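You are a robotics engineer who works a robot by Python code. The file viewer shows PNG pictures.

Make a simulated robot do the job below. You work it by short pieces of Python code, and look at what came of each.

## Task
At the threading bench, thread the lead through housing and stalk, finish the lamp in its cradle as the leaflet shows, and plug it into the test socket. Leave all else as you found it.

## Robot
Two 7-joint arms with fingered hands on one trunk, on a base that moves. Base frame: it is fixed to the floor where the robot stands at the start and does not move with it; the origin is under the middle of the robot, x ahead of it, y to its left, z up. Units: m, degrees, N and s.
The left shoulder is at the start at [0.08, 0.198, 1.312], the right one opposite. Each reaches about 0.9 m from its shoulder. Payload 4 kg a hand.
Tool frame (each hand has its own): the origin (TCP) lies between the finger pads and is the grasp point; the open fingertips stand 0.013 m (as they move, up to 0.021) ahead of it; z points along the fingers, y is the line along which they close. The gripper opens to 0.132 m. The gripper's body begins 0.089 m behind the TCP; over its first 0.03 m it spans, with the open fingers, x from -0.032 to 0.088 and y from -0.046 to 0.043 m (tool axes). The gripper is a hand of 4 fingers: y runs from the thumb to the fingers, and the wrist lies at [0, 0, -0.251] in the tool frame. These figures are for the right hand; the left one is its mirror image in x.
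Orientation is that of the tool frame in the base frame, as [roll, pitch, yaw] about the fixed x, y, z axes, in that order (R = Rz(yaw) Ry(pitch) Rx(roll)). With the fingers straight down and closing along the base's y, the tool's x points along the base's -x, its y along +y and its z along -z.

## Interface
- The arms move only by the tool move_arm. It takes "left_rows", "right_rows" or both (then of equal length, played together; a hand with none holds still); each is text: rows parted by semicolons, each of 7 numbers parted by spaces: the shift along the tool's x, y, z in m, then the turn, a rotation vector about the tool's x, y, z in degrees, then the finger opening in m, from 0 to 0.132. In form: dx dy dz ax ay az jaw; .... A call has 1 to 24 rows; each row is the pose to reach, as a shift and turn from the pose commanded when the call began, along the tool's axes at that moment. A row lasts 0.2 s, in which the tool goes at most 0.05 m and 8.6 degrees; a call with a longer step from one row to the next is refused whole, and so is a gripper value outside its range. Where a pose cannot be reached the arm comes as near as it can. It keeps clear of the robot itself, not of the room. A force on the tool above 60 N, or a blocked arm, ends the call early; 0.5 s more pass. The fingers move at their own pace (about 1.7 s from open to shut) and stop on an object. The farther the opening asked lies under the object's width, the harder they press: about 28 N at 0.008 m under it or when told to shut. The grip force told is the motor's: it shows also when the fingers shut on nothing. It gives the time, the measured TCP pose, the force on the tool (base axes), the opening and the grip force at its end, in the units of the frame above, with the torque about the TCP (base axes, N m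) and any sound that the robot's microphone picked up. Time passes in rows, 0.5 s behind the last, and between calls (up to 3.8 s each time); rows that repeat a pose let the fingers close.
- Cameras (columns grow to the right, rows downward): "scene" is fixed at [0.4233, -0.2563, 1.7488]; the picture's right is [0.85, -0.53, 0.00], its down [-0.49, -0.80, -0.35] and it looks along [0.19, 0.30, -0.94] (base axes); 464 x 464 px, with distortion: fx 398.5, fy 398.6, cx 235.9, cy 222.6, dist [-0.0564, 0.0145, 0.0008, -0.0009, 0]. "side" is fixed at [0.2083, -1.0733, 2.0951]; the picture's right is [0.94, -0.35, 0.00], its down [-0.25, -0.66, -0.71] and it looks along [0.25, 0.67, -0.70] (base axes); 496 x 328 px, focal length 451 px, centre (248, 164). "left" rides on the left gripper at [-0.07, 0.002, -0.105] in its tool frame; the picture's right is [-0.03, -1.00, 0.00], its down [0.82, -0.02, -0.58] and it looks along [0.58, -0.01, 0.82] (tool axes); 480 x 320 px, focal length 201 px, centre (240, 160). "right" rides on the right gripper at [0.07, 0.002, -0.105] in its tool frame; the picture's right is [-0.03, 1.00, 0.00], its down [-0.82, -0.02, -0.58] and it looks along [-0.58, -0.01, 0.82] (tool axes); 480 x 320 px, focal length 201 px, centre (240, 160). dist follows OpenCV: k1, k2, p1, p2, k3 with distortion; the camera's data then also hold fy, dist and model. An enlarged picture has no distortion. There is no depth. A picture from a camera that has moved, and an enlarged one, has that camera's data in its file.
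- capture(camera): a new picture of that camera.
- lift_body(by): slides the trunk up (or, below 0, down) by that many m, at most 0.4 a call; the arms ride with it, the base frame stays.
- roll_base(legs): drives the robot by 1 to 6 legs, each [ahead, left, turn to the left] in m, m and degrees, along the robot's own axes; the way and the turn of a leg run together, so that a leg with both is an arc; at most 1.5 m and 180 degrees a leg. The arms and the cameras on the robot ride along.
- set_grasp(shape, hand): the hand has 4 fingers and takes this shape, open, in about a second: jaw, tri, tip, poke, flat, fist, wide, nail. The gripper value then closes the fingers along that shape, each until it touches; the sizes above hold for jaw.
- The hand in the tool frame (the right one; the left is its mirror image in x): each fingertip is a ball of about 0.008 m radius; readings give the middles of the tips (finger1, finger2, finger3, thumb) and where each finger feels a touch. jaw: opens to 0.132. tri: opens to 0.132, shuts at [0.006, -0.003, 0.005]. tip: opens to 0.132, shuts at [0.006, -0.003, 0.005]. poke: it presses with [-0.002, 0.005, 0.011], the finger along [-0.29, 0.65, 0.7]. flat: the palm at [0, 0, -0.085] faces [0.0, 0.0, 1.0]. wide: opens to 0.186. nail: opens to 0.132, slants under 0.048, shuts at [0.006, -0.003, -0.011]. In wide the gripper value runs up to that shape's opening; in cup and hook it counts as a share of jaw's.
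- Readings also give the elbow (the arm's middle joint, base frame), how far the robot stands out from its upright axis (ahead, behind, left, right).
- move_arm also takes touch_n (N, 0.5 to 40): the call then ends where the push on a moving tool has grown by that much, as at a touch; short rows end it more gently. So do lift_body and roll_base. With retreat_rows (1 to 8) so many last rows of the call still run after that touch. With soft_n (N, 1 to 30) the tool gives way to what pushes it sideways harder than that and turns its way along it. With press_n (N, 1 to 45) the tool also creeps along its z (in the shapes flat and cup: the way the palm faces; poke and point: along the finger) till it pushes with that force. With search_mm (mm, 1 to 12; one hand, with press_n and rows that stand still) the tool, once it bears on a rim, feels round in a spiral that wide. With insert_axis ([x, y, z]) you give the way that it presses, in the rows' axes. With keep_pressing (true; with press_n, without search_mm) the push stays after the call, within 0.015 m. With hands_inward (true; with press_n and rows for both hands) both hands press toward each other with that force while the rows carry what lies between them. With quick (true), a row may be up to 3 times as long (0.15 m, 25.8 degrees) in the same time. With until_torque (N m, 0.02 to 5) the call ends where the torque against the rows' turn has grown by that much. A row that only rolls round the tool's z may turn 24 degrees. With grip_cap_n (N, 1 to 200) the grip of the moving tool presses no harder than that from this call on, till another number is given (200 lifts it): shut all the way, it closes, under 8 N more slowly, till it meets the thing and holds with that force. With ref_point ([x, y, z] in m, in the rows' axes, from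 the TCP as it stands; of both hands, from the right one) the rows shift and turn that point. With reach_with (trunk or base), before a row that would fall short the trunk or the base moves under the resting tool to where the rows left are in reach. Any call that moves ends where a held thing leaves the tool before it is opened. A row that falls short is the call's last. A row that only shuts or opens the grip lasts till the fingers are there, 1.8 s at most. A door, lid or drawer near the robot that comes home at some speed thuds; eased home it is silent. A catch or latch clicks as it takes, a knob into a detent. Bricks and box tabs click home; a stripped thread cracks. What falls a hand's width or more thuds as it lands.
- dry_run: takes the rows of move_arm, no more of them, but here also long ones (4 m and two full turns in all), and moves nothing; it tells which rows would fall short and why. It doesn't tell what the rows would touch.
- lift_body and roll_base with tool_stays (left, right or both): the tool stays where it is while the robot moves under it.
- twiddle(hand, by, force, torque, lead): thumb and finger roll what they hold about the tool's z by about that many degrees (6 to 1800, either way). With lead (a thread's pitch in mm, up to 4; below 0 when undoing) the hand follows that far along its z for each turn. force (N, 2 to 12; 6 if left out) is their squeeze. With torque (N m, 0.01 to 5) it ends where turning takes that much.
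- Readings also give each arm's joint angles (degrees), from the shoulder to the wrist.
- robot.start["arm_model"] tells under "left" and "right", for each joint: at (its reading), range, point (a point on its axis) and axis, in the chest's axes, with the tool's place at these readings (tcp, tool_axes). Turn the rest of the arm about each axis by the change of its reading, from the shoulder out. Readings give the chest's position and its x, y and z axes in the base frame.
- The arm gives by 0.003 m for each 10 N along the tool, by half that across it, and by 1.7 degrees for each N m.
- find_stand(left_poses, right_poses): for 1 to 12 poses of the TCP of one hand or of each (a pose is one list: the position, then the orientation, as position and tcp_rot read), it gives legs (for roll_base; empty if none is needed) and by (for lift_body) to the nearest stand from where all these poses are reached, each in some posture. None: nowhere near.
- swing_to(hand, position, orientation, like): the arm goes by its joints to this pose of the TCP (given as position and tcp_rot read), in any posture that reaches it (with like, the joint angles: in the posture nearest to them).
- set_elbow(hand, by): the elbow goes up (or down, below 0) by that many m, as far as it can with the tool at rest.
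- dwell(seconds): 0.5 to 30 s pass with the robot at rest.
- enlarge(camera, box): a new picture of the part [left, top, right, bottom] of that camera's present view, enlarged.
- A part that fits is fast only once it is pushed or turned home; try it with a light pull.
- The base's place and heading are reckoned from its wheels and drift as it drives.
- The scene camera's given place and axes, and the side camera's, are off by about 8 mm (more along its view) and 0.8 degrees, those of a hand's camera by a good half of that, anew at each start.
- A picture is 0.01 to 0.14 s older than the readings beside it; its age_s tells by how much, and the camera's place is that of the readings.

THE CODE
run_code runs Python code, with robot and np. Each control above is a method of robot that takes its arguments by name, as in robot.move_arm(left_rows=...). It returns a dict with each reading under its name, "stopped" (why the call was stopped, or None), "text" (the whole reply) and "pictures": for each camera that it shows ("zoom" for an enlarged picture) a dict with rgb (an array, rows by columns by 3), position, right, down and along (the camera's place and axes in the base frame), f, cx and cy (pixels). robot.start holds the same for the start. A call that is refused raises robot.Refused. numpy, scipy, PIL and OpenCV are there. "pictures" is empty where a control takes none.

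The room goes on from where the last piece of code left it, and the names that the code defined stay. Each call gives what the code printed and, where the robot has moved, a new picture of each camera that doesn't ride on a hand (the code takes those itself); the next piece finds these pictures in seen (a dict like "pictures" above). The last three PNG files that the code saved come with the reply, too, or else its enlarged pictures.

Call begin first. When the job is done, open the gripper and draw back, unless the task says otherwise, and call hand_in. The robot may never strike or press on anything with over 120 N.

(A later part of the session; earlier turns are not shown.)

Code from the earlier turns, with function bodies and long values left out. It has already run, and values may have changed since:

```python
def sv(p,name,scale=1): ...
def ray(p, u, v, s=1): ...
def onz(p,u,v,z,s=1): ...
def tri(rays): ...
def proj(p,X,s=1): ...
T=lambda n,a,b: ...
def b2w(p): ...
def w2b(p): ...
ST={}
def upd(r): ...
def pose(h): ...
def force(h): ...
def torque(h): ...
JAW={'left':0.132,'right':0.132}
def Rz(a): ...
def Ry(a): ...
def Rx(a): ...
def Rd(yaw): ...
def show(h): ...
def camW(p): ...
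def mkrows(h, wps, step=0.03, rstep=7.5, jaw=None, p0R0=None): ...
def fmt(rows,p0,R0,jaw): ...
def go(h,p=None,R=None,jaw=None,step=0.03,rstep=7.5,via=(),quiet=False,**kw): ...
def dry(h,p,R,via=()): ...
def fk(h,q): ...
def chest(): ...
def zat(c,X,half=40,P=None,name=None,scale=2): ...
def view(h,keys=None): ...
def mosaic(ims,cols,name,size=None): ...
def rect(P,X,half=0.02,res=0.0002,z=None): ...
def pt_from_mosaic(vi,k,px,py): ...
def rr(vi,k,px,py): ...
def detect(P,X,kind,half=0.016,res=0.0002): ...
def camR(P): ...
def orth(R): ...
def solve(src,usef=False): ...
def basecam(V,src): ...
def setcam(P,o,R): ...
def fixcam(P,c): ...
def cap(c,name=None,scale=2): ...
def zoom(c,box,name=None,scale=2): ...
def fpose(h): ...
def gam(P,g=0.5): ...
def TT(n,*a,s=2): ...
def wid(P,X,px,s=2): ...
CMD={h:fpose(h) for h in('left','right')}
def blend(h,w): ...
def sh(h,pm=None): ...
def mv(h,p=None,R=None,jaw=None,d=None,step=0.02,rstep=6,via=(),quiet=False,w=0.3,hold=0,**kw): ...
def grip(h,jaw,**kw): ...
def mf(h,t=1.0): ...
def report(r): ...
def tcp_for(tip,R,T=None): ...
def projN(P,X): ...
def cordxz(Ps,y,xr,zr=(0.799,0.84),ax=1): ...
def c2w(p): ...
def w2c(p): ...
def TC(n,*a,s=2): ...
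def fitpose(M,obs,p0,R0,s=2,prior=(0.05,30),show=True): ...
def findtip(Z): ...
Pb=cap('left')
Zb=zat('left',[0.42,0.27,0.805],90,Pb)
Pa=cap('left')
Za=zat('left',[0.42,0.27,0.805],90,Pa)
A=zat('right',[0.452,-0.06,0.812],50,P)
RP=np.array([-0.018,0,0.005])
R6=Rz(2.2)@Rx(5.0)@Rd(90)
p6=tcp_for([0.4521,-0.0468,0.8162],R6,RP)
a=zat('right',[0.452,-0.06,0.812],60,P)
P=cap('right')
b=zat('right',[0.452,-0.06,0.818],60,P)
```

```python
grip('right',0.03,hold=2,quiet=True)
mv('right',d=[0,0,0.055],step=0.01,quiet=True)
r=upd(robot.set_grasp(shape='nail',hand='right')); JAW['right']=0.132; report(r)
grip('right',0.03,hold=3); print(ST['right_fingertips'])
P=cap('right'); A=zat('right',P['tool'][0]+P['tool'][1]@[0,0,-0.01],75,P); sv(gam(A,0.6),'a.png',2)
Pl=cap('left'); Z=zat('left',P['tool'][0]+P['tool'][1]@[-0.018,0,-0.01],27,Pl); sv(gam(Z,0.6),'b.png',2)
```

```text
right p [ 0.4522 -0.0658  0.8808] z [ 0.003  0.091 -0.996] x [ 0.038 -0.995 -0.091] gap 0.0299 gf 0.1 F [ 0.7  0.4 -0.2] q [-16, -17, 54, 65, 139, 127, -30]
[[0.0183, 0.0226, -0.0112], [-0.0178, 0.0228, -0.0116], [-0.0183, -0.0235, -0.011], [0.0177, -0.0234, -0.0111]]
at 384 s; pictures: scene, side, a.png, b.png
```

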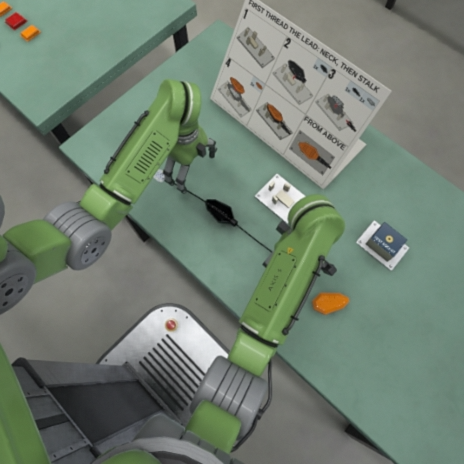

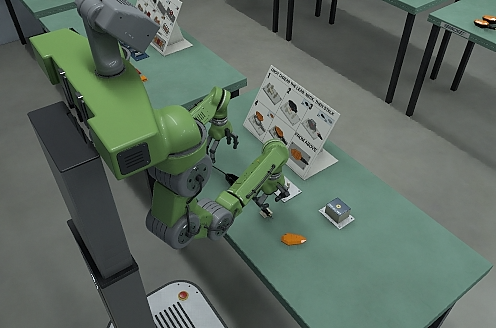

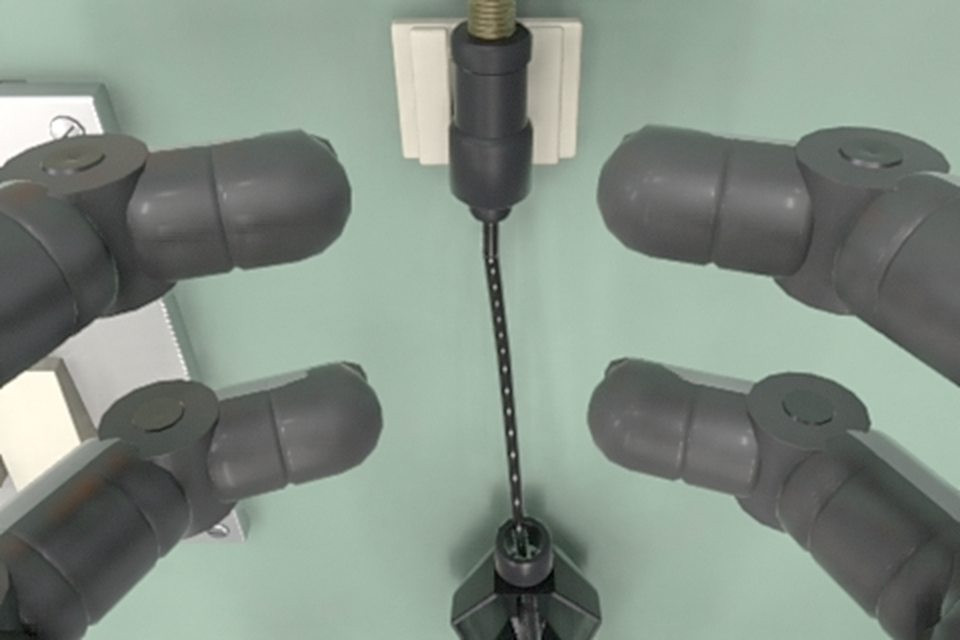

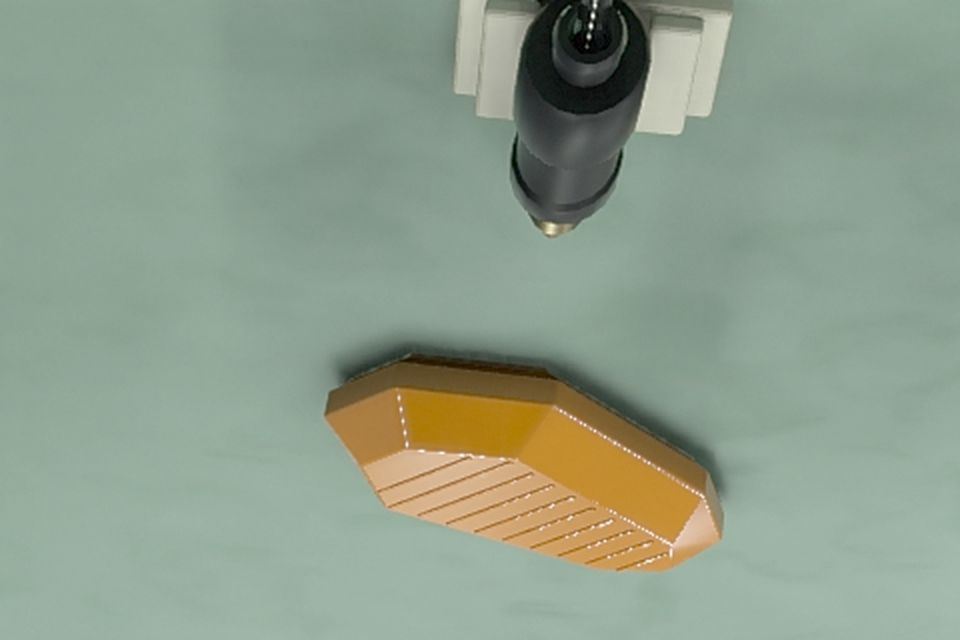

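```python
r=upd(robot.set_grasp(shape='jaw',hand='right')); JAW['right']=0.132
R6=Rz(2.2)@Rx(3.7)@Rd(90)
mv('right',[0.455,-0.10,0.85],R6,jaw=0.022,step=0.01,quiet=True)
P=cap('right'); A=zat('right',[0.452,-0.07,0.812],40,P); sv(gam(A,0.7),'a.png',1.5)
Sd=zat('scene',[0.452,-0.07,0.812],39)
for X in ([0.4533,-0.0882,0.8099],[0.4511,-0.0319,0.8136],[0.4529,-0.0757,0.8107]): print(proj(A,X,1.5))
```

```text
[355.6111 123.6089]
[364.0425 434.6235]
[357.1374 203.0204]
at 387 s; pictures: scene, side, a.png
```

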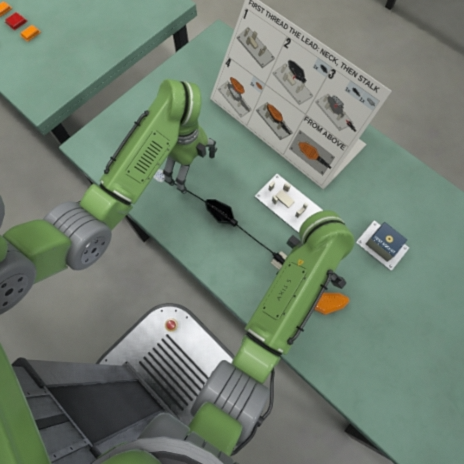

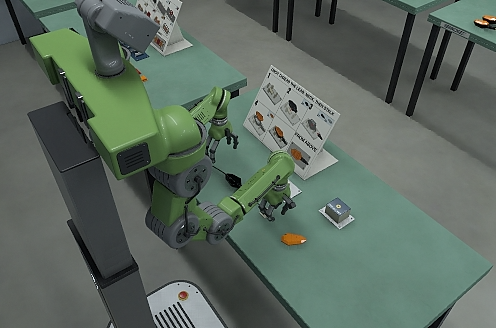

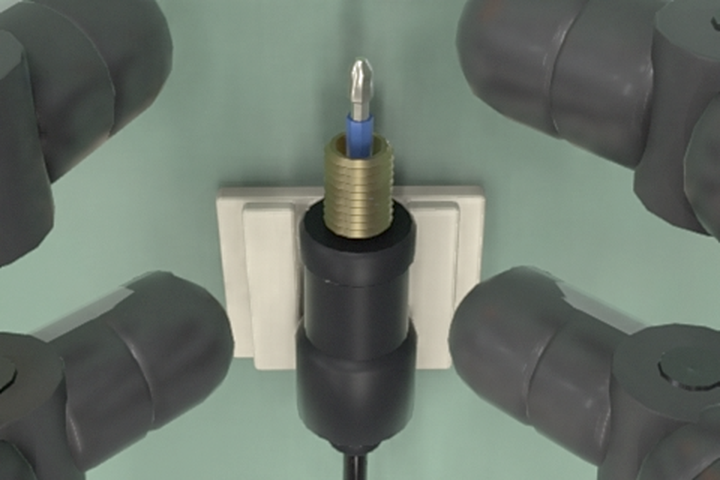

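```python
X=onz(A,359,146,0.810,1.5); print(X)
R6=Rz(2.2)@Rx(2.0)@Rd(90)
p6=tcp_for([X[0]-0.0002,X[1]+0.0038,0.8106],R6,RP); print(p6)
mv('right',p6+[0,0,0.012],R6,step=0.008,w=0.5)
mv('right',p6,R6,step=0.003)
P=cap('right'); a=zat('right',[0.452,-0.07,0.812],45,P)
r=grip('right',0.0,hold=8,grip_cap_n=5); print(ST['right_fingertips'])
P=cap('right'); b=zat('right',[0.452,-0.07,0.812],45,P)
mv('right',d=[0,0.0,0.006],step=0.002,w=0); print(ST['right_fingertips'])
P=cap('right'); c=zat('right',[0.452,-0.07,0.818],45,P)
mosaic([gam(a,0.7),gam(b,0.7),gam(c,0.7)],3,'a.png')
```

```text
[ 0.4528 -0.0847  0.81  ]
[ 0.4533 -0.0991  0.815 ]
right p [ 0.4527 -0.0988  0.8276] z [ 0.002  0.035 -0.999] x [ 0.039 -0.999 -0.035] gap 0.0216 gf 0.0 F [ 0.2 -0.1 -1. ] q [-13, -15, 47, 64, 142, 117, -28]
  > right_touch: [-, -, -, [0.0232, -0.0208, 0.0142]]
right p [ 0.4532 -0.0979  0.8155] z [ 0.002  0.033 -0.999] x [ 0.037 -0.999 -0.033] gap 0.0216 gf 0.0 F [ 0.5 -0.9  1.7] q [-13, -14, 45, 63, 143, 115, -26]
  > right_touch: [-, [-0.0192, 0.0041, 0.0003], [-0.019, -0.0038, 0.0011], -]
right p [ 0.4529 -0.098   0.8154] z [ 0.001  0.032 -0.999] x [ 0.037 -0.999 -0.032] gap 0.0 gf 5.1 F [-2.   0.3  1.3] q [-13, -14, 45, 63, 143, 115, -26]
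[[0.0186, 0.0082, 0.0051], [-0.018, 0.0093, 0.0039], [-0.0181, -0.009, 0.0051], [0.0193, -0.0028, 0.0046]]
  > right_touch: [-, [-0.0192, 0.0046, 0.0009], [-0.0201, -0.0036, 0.0012], -]
right p [ 0.4536 -0.0992  0.8209] z [ 0.002  0.035 -0.999] x [ 0.039 -0.999 -0.035] gap 0.0 gf 5.0 F [-1.8 -0.1 -0.6] q [-13, -14, 46, 63, 143, 116, -27]
[[0.0186, 0.0082, 0.0051], [-0.018, 0.0093, 0.0039], [-0.0181, -0.009, 0.0051], [0.0186, -0.0035, 0.0052]]
at 392 s; pictures: scene, side, a.png
```

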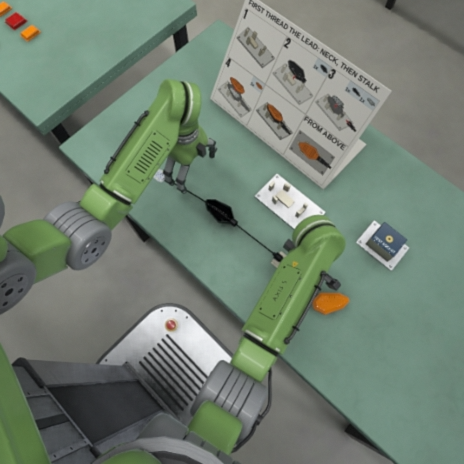

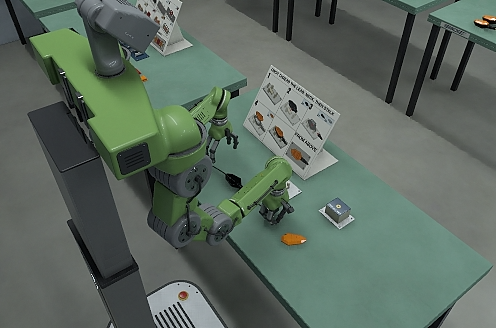

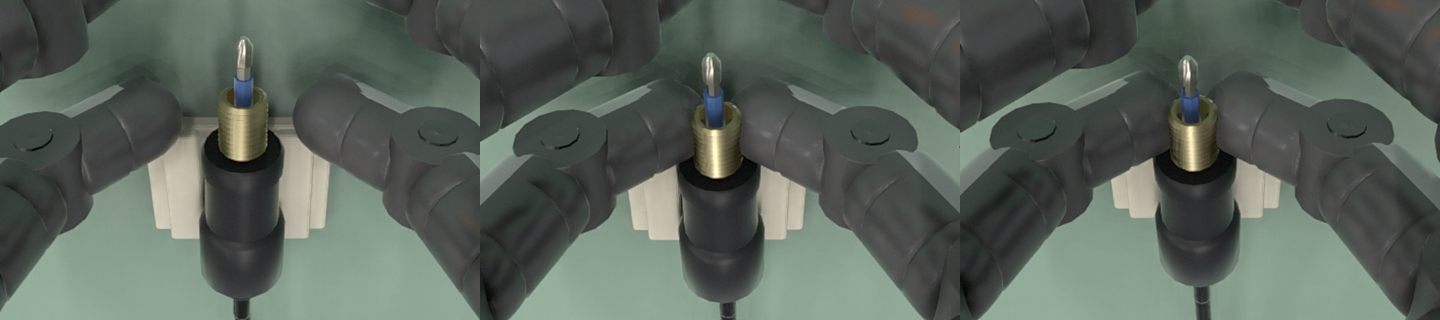

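```python
mv('right',d=[0,0.0,-0.005],step=0.002,w=0,quiet=True)
grip('right',0.024,hold=3,quiet=True)
mv('right',d=[0,0,0.05],step=0.01,quiet=True)
mv('right',[0.45,-0.22,0.88],Rd(90),jaw=0.06,step=0.015,quiet=True)
mv('left',[0.49,0.0,0.875],Rd(92),jaw=0.1,step=0.02,quiet=True)
Pa=cap('left'); Za=zat('left',[0.45,-0.02,0.81],80,Pa)
mv('left',[0.41,0.0,0.875],step=0.015,quiet=True)
Pb=cap('left'); Zb=zat('left',[0.45,-0.02,0.81],80,Pb)
Pr=cap('right'); Zr=zat('right',[0.45,-0.06,0.81],30,Pr)
mosaic([gam(Za,0.7),gam(Zb,0.7)],2,'a.png',(720,480)); sv(gam(Zr,0.7),'b.png',1.5)
for y in np.arange(-0.02,0.05,0.01): print(*cordxz([Za,Zb],y,(0.43,0.47)))
```

```text
> right_touch: [-, [-0.0184, 0.0043, 0.0016], [-0.0196, -0.0037, 0.0008], -]
[ 0.449 -0.02   0.81 ] 0.42440796
[ 0.4486 -0.01    0.8106] 0.45902827
[0.4482 0.     0.8112] 0.46558183
[0.4476 0.01   0.8112] 0.46082866
[0.4472 0.02   0.8114] 0.4614677
[0.4464 0.03   0.812 ] 0.46208847
[0.4454 0.04   0.8128] 0.4596433
[0.4388 0.05   0.8394] 0.22628641
at 403 s; pictures: scene, side, a.png, b.png
```

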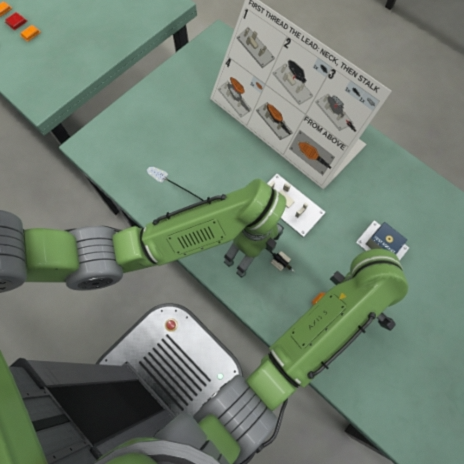

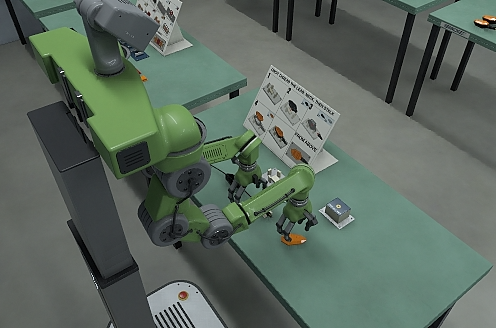

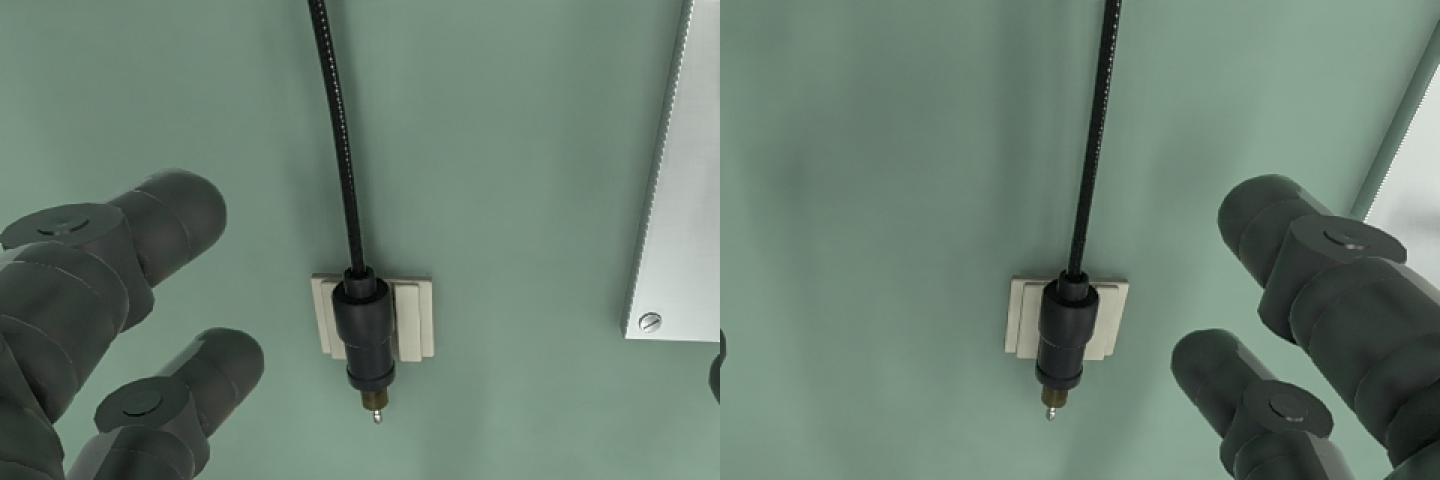

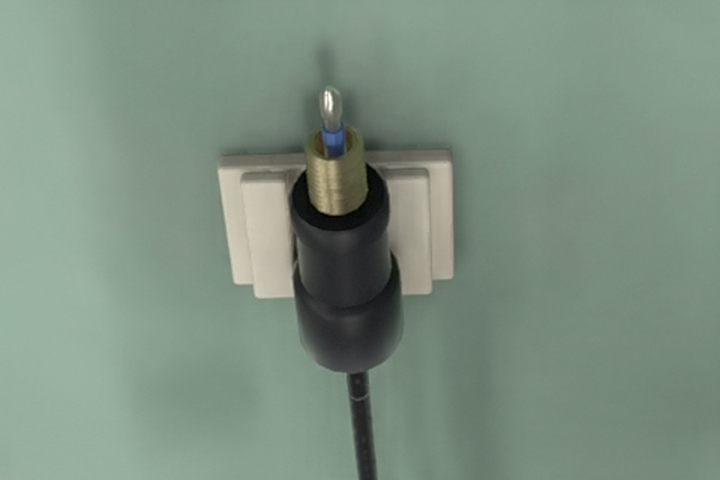

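```python
k=960/720; q=2/1.5
tp=TT('tip',(Za,378*k,422*k),(Zb,(1051-720)*k,420*k),(Zr,330*q,89*q))
m=TT('mouth',(Za,359*k,272*k),(Zb,(1074-720)*k,276*k))
print(onz(Zr,358,398,0.8115,1.5))
d=(tp-m)/np.linalg.norm(tp-m); print(d,np.linalg.norm(tp-m))
Gf=tp-0.0765*d; print(Gf)
```

```text
tip [ 0.4526 -0.0984  0.8102] [1.2 0.5 1. ]
mouth [ 0.4495 -0.0311  0.8121] [0.5 0.5]
[ 0.4507 -0.016   0.8115]
[ 0.0457 -0.9986 -0.0275] 0.06740392194577784
[ 0.4491 -0.022   0.8123]
at 403 s; pictures: none, as the robot has not moved
```

```python
R4=Rz(2.5)@Rx(1.5)@Rd(90); FP=np.array([0.018,0,0.009])
pt4=tcp_for([0.4494,-0.0198,0.8115],R4,FP)
mv('left',pt4+[0,0,0.035],R4,jaw=0.014,step=0.012,quiet=True,w=0.5)
mv('left',pt4,R4,step=0.005)
P=cap('left'); a=zat('left',P['tool'][0]+[0,-0.03,-0.008],60,P)
grip('left',0.0,hold=8,grip_cap_n=15); print(ST['left_fingertips'])
P=cap('left'); b=zat('left',P['tool'][0]+[0,-0.03,-0.008],60,P); r0=zat('right',[0.45,-0.06,0.815],30)
mv('left',d=[0,0,0.010],step=0.002,w=0); print(ST['left_fingertips'])
P=cap('left'); c=zat('left',P['tool'][0]+[0,-0.03,-0.008],60,P); r1=zat('right',[0.45,-0.06,0.815],30)
mosaic([gam(a,0.7),gam(b,0.7),gam(c,0.7),gam(r0,0.7),gam(r1,0.7)],3,'a.png')
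```

```text
left p [ 0.4488 -0.0022  0.8214] z [-0.004  0.025 -1.   ] x [ 0.044 -0.999 -0.025] gap 0.0141 gf 0.1 F [-0.1 -0.2 -0.8] q [-29, 1, 27, 68, 137, 120, -9]
left p [ 0.4489 -0.0026  0.8214] z [-0.005  0.024 -1.   ] x [ 0.043 -0.999 -0.025] gap 0.0 gf 6.8 F [-1.3  0.7  0.9] q [-29, 1, 27, 68, 137, 120, -9]
[[-0.0182, 0.0074, 0.0071], [0.0187, 0.0043, 0.005], [0.0179, -0.0039, 0.0043], [-0.017, -0.0051, 0.0065]]
left p [ 0.4493 -0.0024  0.8309] z [-0.004  0.026 -1.   ] x [ 0.044 -0.999 -0.026] gap 0.0 gf 9.1 F [-0.4  0.6  0.1] q [-29, 0, 28, 68, 136, 123, -11]
[[-0.0182, 0.0074, 0.0071], [0.0187, 0.0043, 0.005], [0.018, -0.0042, 0.005], [-0.017, -0.0051, 0.0065]]
at 411 s; pictures: scene, side, a.png
```

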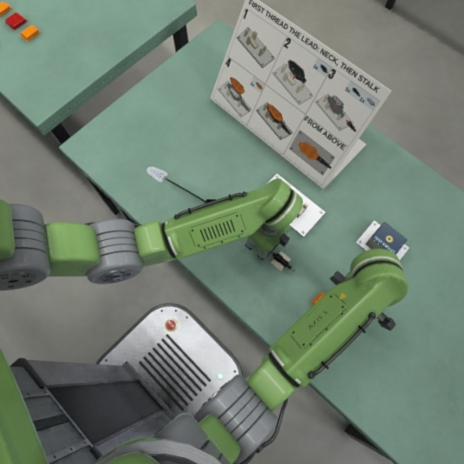

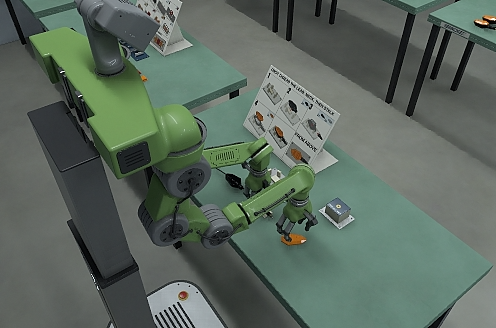

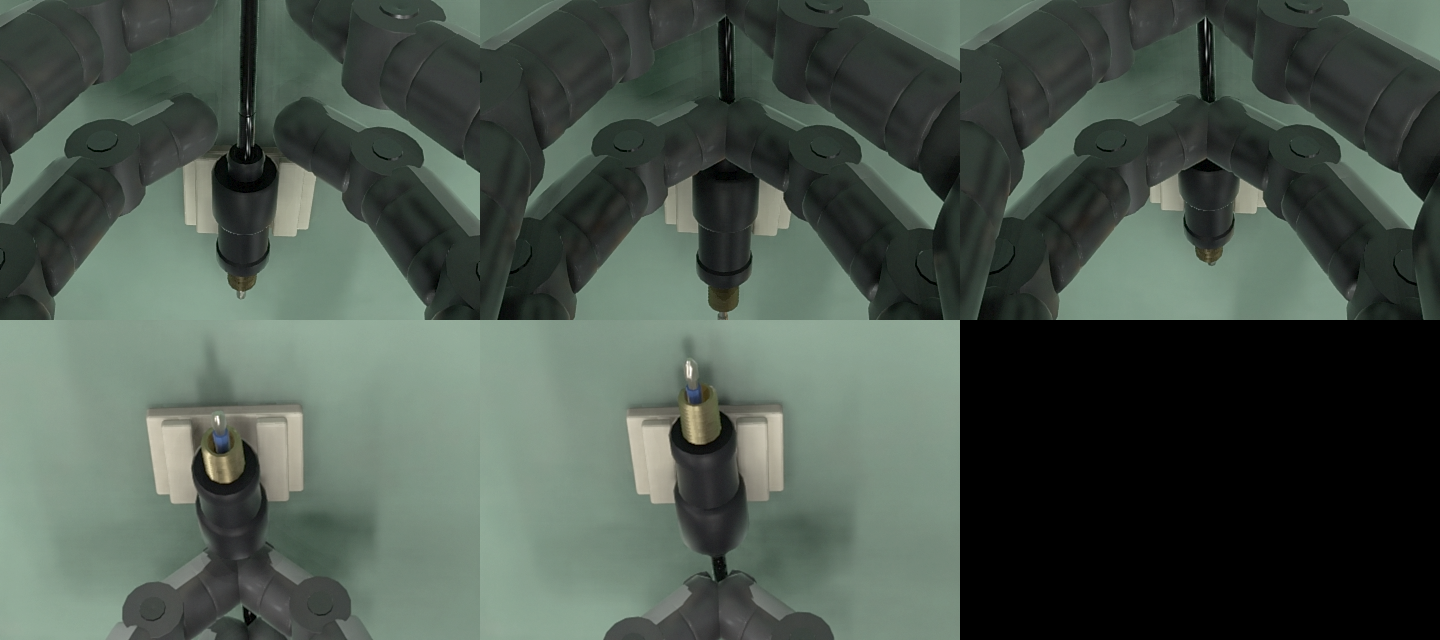

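```python
mv('right',[0.47,-0.28,0.89],Rd(90),step=0.015,quiet=True)
mv('left',d=[0,0,-0.0065],step=0.002,w=0,quiet=True)
ims=[]
for dl in (0.02,0.018,0.016):
    mv('left',d=[0.0,-dl,0],step=0.003,w=0)
    ims.append(gam(zat('right',[0.45,-0.09,0.81],35),0.7))
mosaic(ims,3,'a.png')
```

```text
left p [ 0.4484 -0.0217  0.8254] z [-0.004  0.027 -1.   ] x [ 0.044 -0.999 -0.027] gap 0.0 gf 8.6 F [0.8 0.8 1.2] q [-31, 3, 26, 66, 137, 121, -7]
left p [ 0.4496 -0.0396  0.8259] z [-0.003  0.026 -1.   ] x [ 0.046 -0.999 -0.027] gap 0.0 gf 15.1 F [1.4 2.7 3.2] q [-33, 6, 25, 65, 137, 120, -5]
left p [ 0.4487 -0.0568  0.8235] z [-0.004  0.027 -1.   ] x [ 0.044 -0.999 -0.027] gap 0.0 gf 15.1 F [ 0.1 -0.2 -0.3] q [-35, 8, 24, 63, 138, 119, -2]
at 420 s; pictures: scene, side, a.png
```

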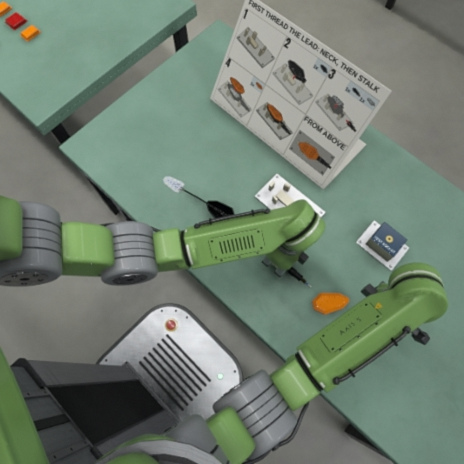

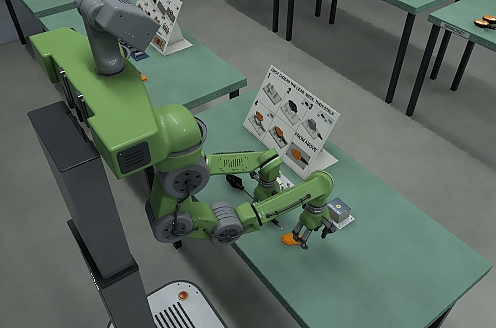

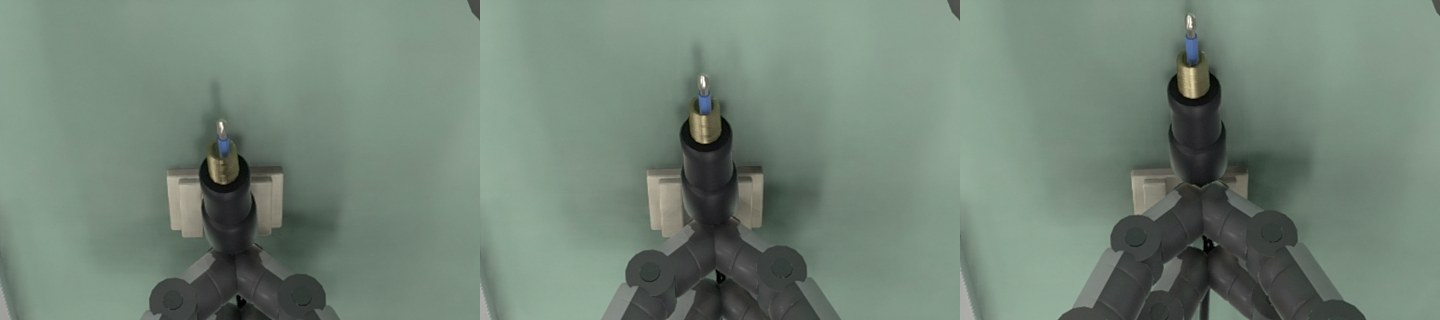

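```python
grip('left',0.014,hold=3,quiet=True)
mv('left',d=[0,0,0.05],step=0.008,quiet=True)
mv('left',[0.37,0.20,0.885],Rd(100),jaw=0.1,step=0.02,quiet=True)
Pb=cap('left'); Zb=zat('left',[0.425,0.22,0.805],90,Pb)
mv('left',[0.46,0.20,0.885],step=0.015,quiet=True)
Pa=cap('left'); Za=zat('left',[0.425,0.22,0.805],90,Pa)
mosaic([gam(Za,0.7),gam(Zb,0.7)],2,'a.png',(720,480))
for y in np.arange(0.19,0.275,0.01): print(*cordxz([Za,Zb],y,(0.39,0.45)))
mv('left',[0.40,0.36,0.90],step=0.025,quiet=True)
Sc=zoom('scene',[150,160,340,320],'b.png')
S2=zat('scene',[0.452,-0.1,0.81],39,name='c.png')
```

```text
[0.4272 0.19   0.8198] 0.36358836
[0.4258 0.2    0.8188] 0.4560731
[0.4242 0.21   0.8164] 0.45556247
[0.4232 0.22   0.8124] 0.47068375
[0.4218 0.23   0.8092] 0.46442664
[0.4204 0.24   0.8058] 0.45686203
[0.419  0.25   0.8024] 0.44295946
[0.4158 0.26   0.8008] 0.2872722
[0.4264 0.27   0.8024] 0.28572524
at 431 s; pictures: scene, side, a.png, b.png, c.png
```

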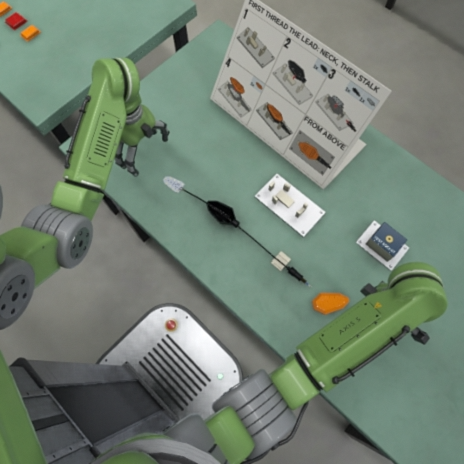

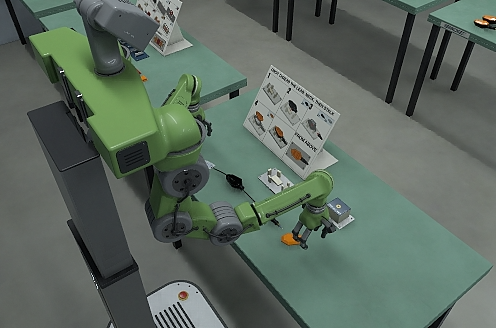

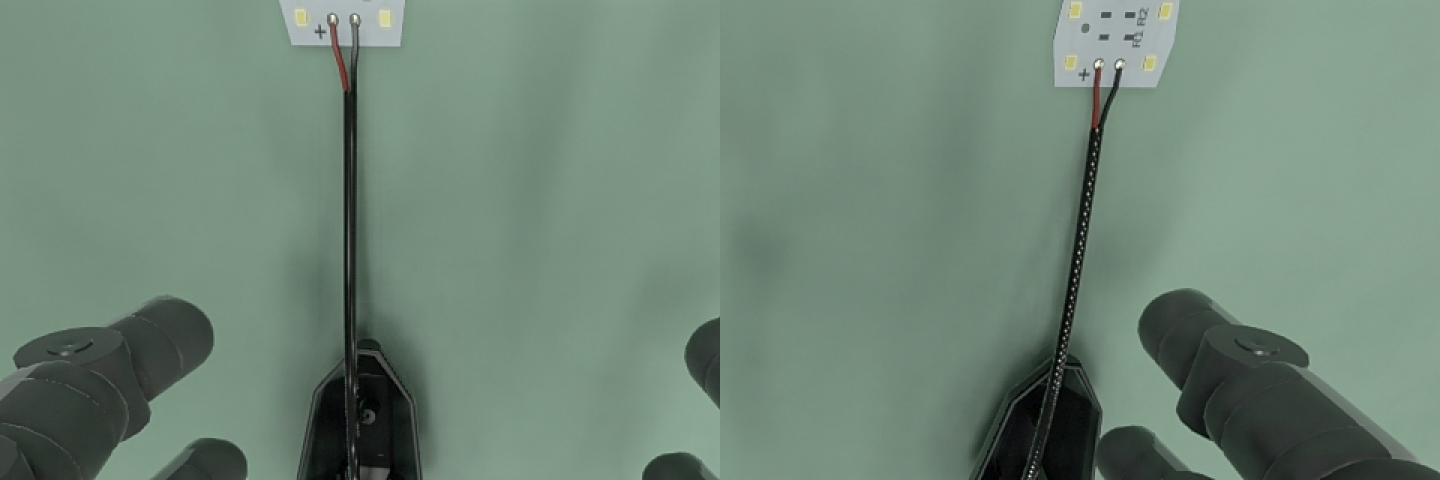

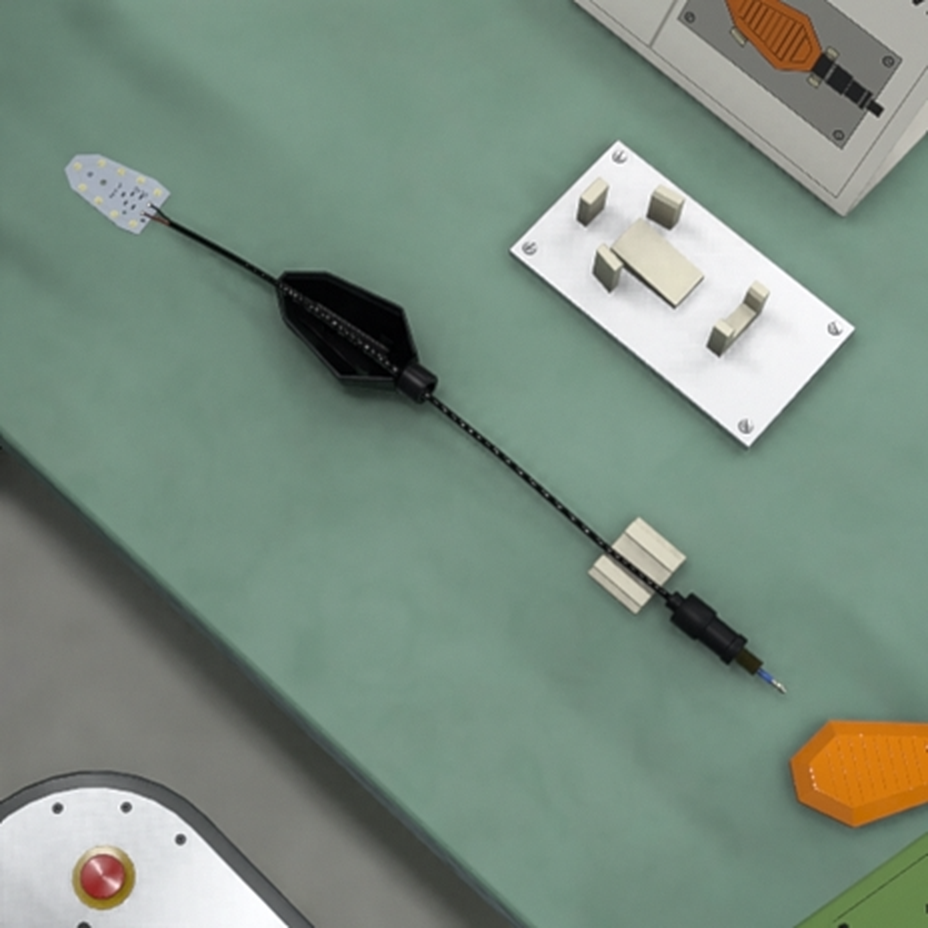

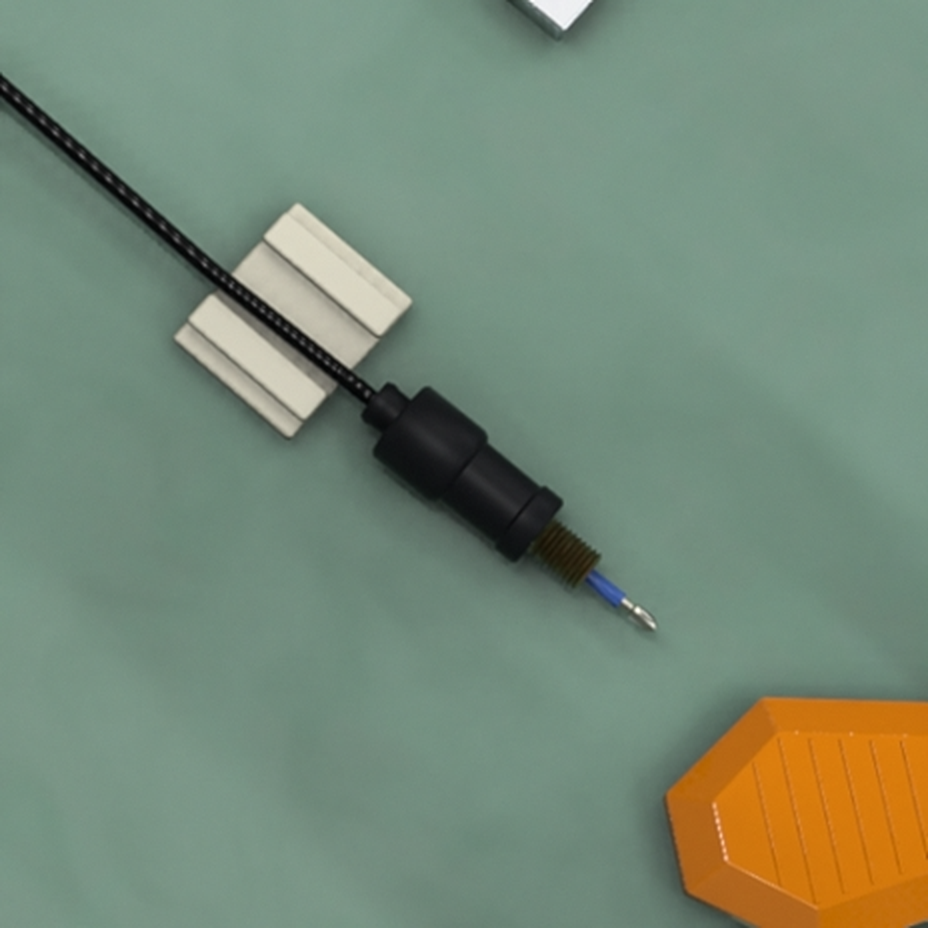

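```python
mv('right',[0.452,-0.125,0.86],Rd(92),jaw=0.05,step=0.015,quiet=True)
P=cap('right'); A=zat('right',[0.452,-0.11,0.81],52,P); sv(gam(A,0.7),'a.png',2)
print(onz(S2,376,403,0.8105,2),onz(S2,588,572,0.8085,2),onz(S2,402,418,0.8102,2))
```

```text
[ 0.4486 -0.0801  0.8105] [ 0.4526 -0.1343  0.8085] [ 0.45   -0.086   0.8102]
at 434 s; pictures: scene, side, a.png
```

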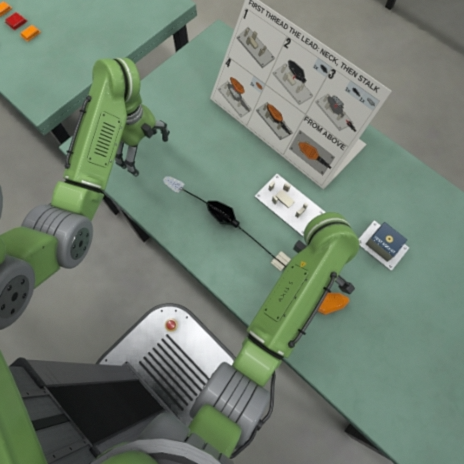

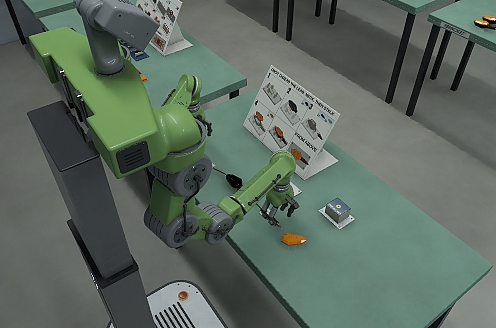

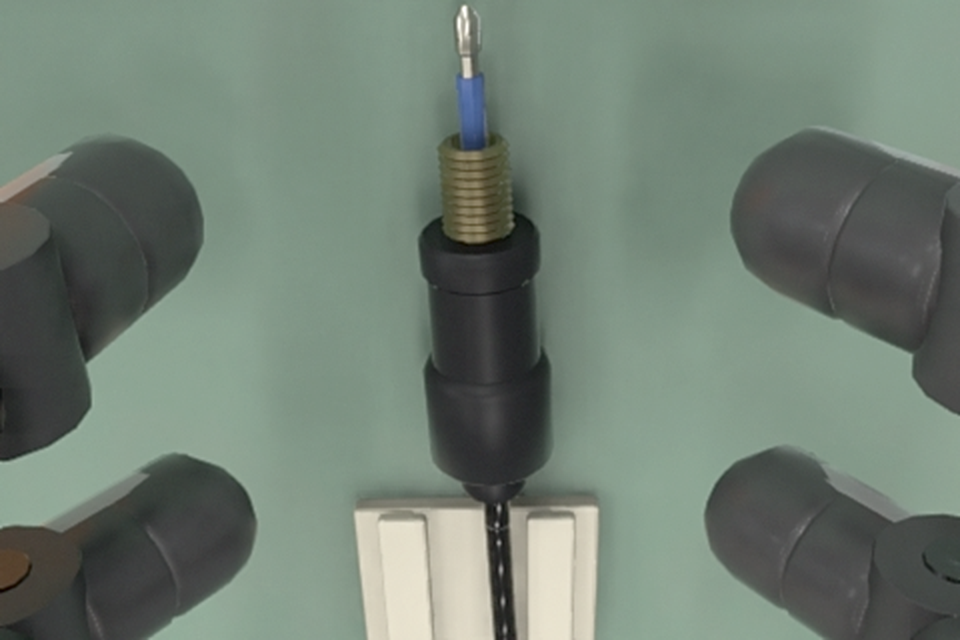

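```python
X1=TT('thr',(A,474,142),(S2,588,572)); X2=TT('spig',(A,494,482),(S2,376,403)); print(onz(A,474,142,0.8085,2),onz(A,489,415,0.810,2))
R6=Rd(94.2)
p6=np.array([0.4517,-0.1125,0.8165])
mv('right',p6+[0,0,0.01],R6,jaw=0.028,step=0.008,w=0.5,quiet=True)
mv('right',p6,R6,step=0.003)
r=mv('right',press_n=2.5,hold=4); print(ST['right_fingertips'])
P=cap('right'); a=zat('right',[0.452,-0.11,0.81],60,P)
r=grip('right',0.0,hold=8,grip_cap_n=7); print(ST['right_fingertips'])
P=cap('right'); b=zat('right',[0.452,-0.11,0.81],60,P)
mv('right',d=[0,0.0,0.007],step=0.002,w=0); print(ST['right_fingertips'])
P=cap('right'); c=zat('right',[0.452,-0.11,0.816],60,P)
mosaic([gam(a,0.7),gam(b,0.7),gam(c,0.7)],3,'a.png')
```

```text
thr [ 0.4532 -0.1342  0.806 ] [0. 0.]
spig [ 0.45   -0.0796  0.8062] [0.3 0.3]
[ 0.4532 -0.1352  0.8085] [ 0.4511 -0.0944  0.81  ]
right p [ 0.4523 -0.1127  0.8171] z [ 0.006 -0.001 -1.   ] x [ 0.073 -0.997  0.002] gap 0.0282 gf 0.0 F [ 0.3 -0.6 -0.1] q [-12, -14, 44, 64, 141, 115, -29]
  > right_touch: [[0.0164, 0.0212, 0.014], [-0.0191, 0.0212, 0.0145], [-0.0198, -0.0213, 0.0138], -]
right p [ 0.4518 -0.1127  0.8139] z [ 0.005 -0.002 -1.   ] x [ 0.074 -0.997  0.002] gap 0.0282 gf 0.0 F [ 0.  -1.1  3.5] q [-12, -14, 44, 63, 141, 114, -29]
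[[0.0183, 0.0214, 0.0053], [-0.0175, 0.022, 0.0052], [-0.0178, -0.0224, 0.0051], [0.0196, -0.0212, 0.0048]]
  > right_touch: [[0.018, 0.0063, 0.0076], [-0.0187, 0.0135, 0.0077], [-0.0184, -0.0059, 0.0062], [0.0188, -0.0027, 0.0073]]
right p [ 0.4523 -0.1129  0.8145] z [ 0.005 -0.002 -1.   ] x [ 0.072 -0.997  0.002] gap 0.0081 gf 6.9 F [-2.5 -1.   4.5] q [-12, -14, 44, 63, 141, 114, -29]
[[0.0178, 0.0104, 0.0051], [-0.0182, 0.0176, 0.0051], [-0.0179, -0.0117, 0.0045], [0.0184, -0.0081, 0.0034]]
  > right_touch: [[0.0184, 0.0049, 0.0085], [-0.0198, 0.0117, 0.006], [-0.0187, -0.0063, 0.0071], [0.0195, -0.0032, 0.0069]]
right p [ 0.453  -0.1129  0.8204] z [ 0.005 -0.002 -1.   ] x [ 0.072 -0.997  0.002] gap 0.0082 gf 6.5 F [ 0.4  0.5 -0.5] q [-12, -14, 45, 64, 141, 116, -30]
[[0.0186, 0.0108, 0.005], [-0.0173, 0.0159, 0.005], [-0.0179, -0.0117, 0.0045], [0.0184, -0.0081, 0.0034]]
at 442 s; pictures: scene, side, a.png
```

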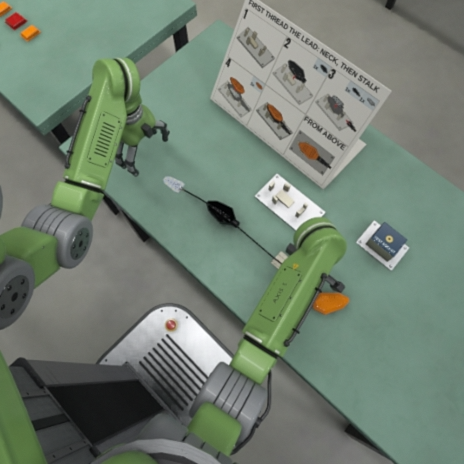

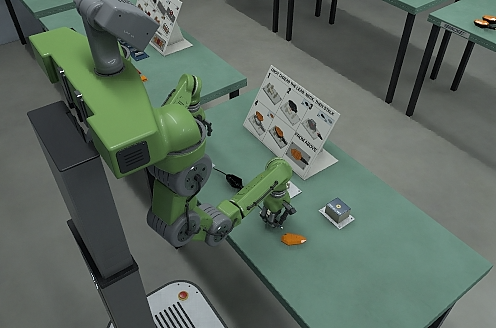

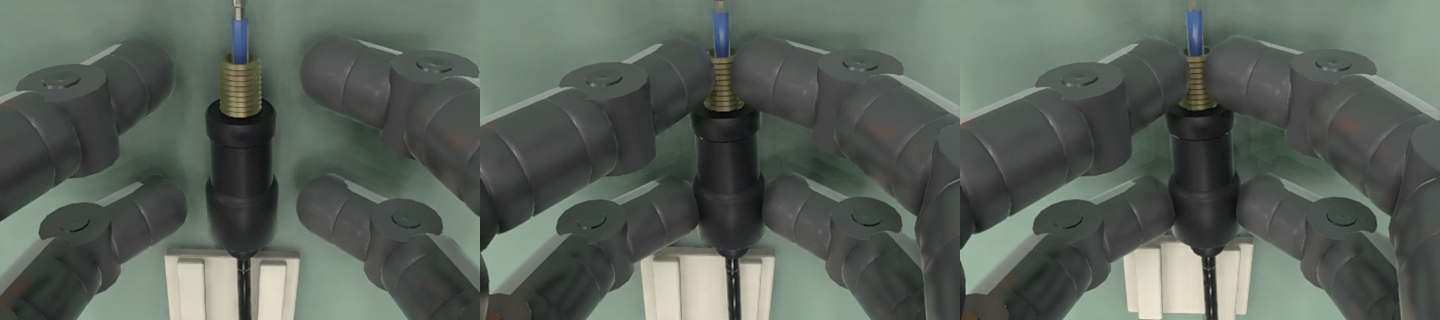

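```python
def tz(h,X,half): 
    P=cap(h); return zat(h,P['tool'][0]+P['tool'][1]@np.array(X),half,P)
SB=[190,70,290,170]
def sv_r(): return zoom('right',[150,75,330,195])
a=sv_r(); r=upd(robot.dwell(seconds=5)); report(r); b=sv_r()
mv('right',d=[0,0.0,0.006],step=0.002,w=0,quiet=True)
mv('right',d=[-0.002,0.02,0.0],step=0.003,w=0); c=sv_r()
mosaic([gam(a,0.7),gam(b,0.7),gam(c,0.7)],3,'a.png')
```

```text
> right_touch: [[0.0178, 0.0047, 0.0082], [-0.0189, 0.0121, 0.0073], [-0.0173, -0.0071, 0.0066], [0.0191, -0.0028, 0.0067]]
  > right_touch: [[0.0176, 0.0049, 0.0077], [-0.019, 0.0116, 0.0069], [-0.0191, -0.0065, 0.0074], [0.019, -0.0035, 0.007]]
  > right_touch: [[0.0178, 0.0049, 0.0083], [-0.019, 0.0114, 0.0071], [-0.0181, -0.0071, 0.0069], [0.0191, -0.0026, 0.0077]]
right p [ 0.4508 -0.0933  0.8266] z [ 0.005 -0.001 -1.   ] x [ 0.073 -0.997  0.002] gap 0.0077 gf 7.3 F [-0.1  0.3 -0.5] q [-15, -14, 45, 64, 140, 117, -28]
at 450 s; pictures: scene, side, a.png
```

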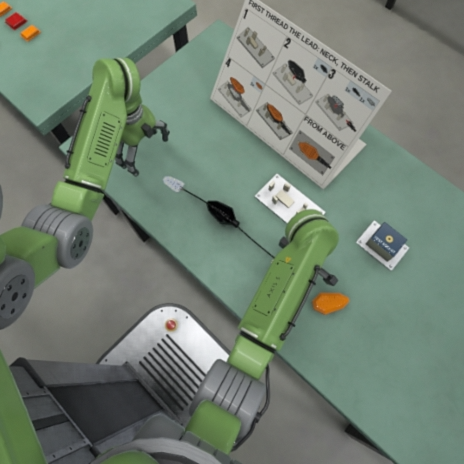

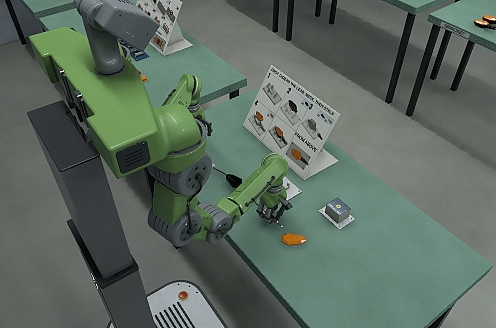

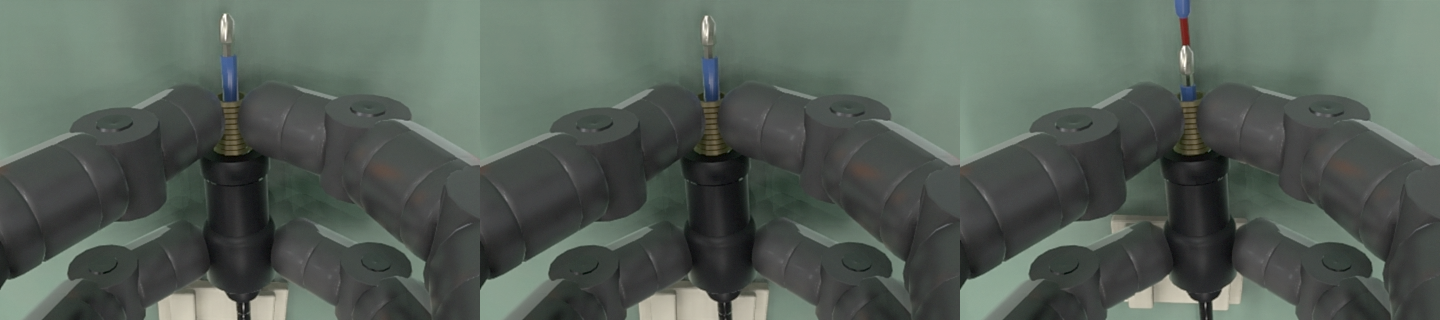

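```python
ims=[]
for dl in (0.025,0.022,0.02):
    mv('right',d=[-0.06*dl,dl,0.001],step=0.003,w=0,quiet=True); ims.append(gam(cap('right'),0.7))
sh('right')
mosaic(ims,3,'a.png')
Sc=zoom('scene',[150,160,340,320],'b.png',1.5)
```

```text
> right_touch: [[0.0175, 0.0049, 0.0083], [-0.0189, 0.0123, 0.0068], [-0.0177, -0.0072, 0.0071], [0.0193, -0.0023, 0.0072]]
  > right_touch: [[0.0183, 0.0043, 0.0077], [-0.0193, 0.0124, 0.0073], [-0.0178, -0.0069, 0.0068], [0.0188, -0.0018, 0.0072]]
  > right_touch: [[0.0176, 0.0039, 0.0078], [-0.0194, 0.0125, 0.0074], [-0.0179, -0.007, 0.0072], [0.0194, -0.0027, 0.0075]]
right p [ 0.4472 -0.0261  0.8299] z [ 0.006 -0.002 -1.   ] x [ 0.073 -0.997  0.003] gap 0.0073 gf 6.9 F [ 0.7  0.3 -0.7] q [-24, -9, 43, 62, 140, 117, -18]
at 457 s; pictures: scene, side, a.png, b.png
```

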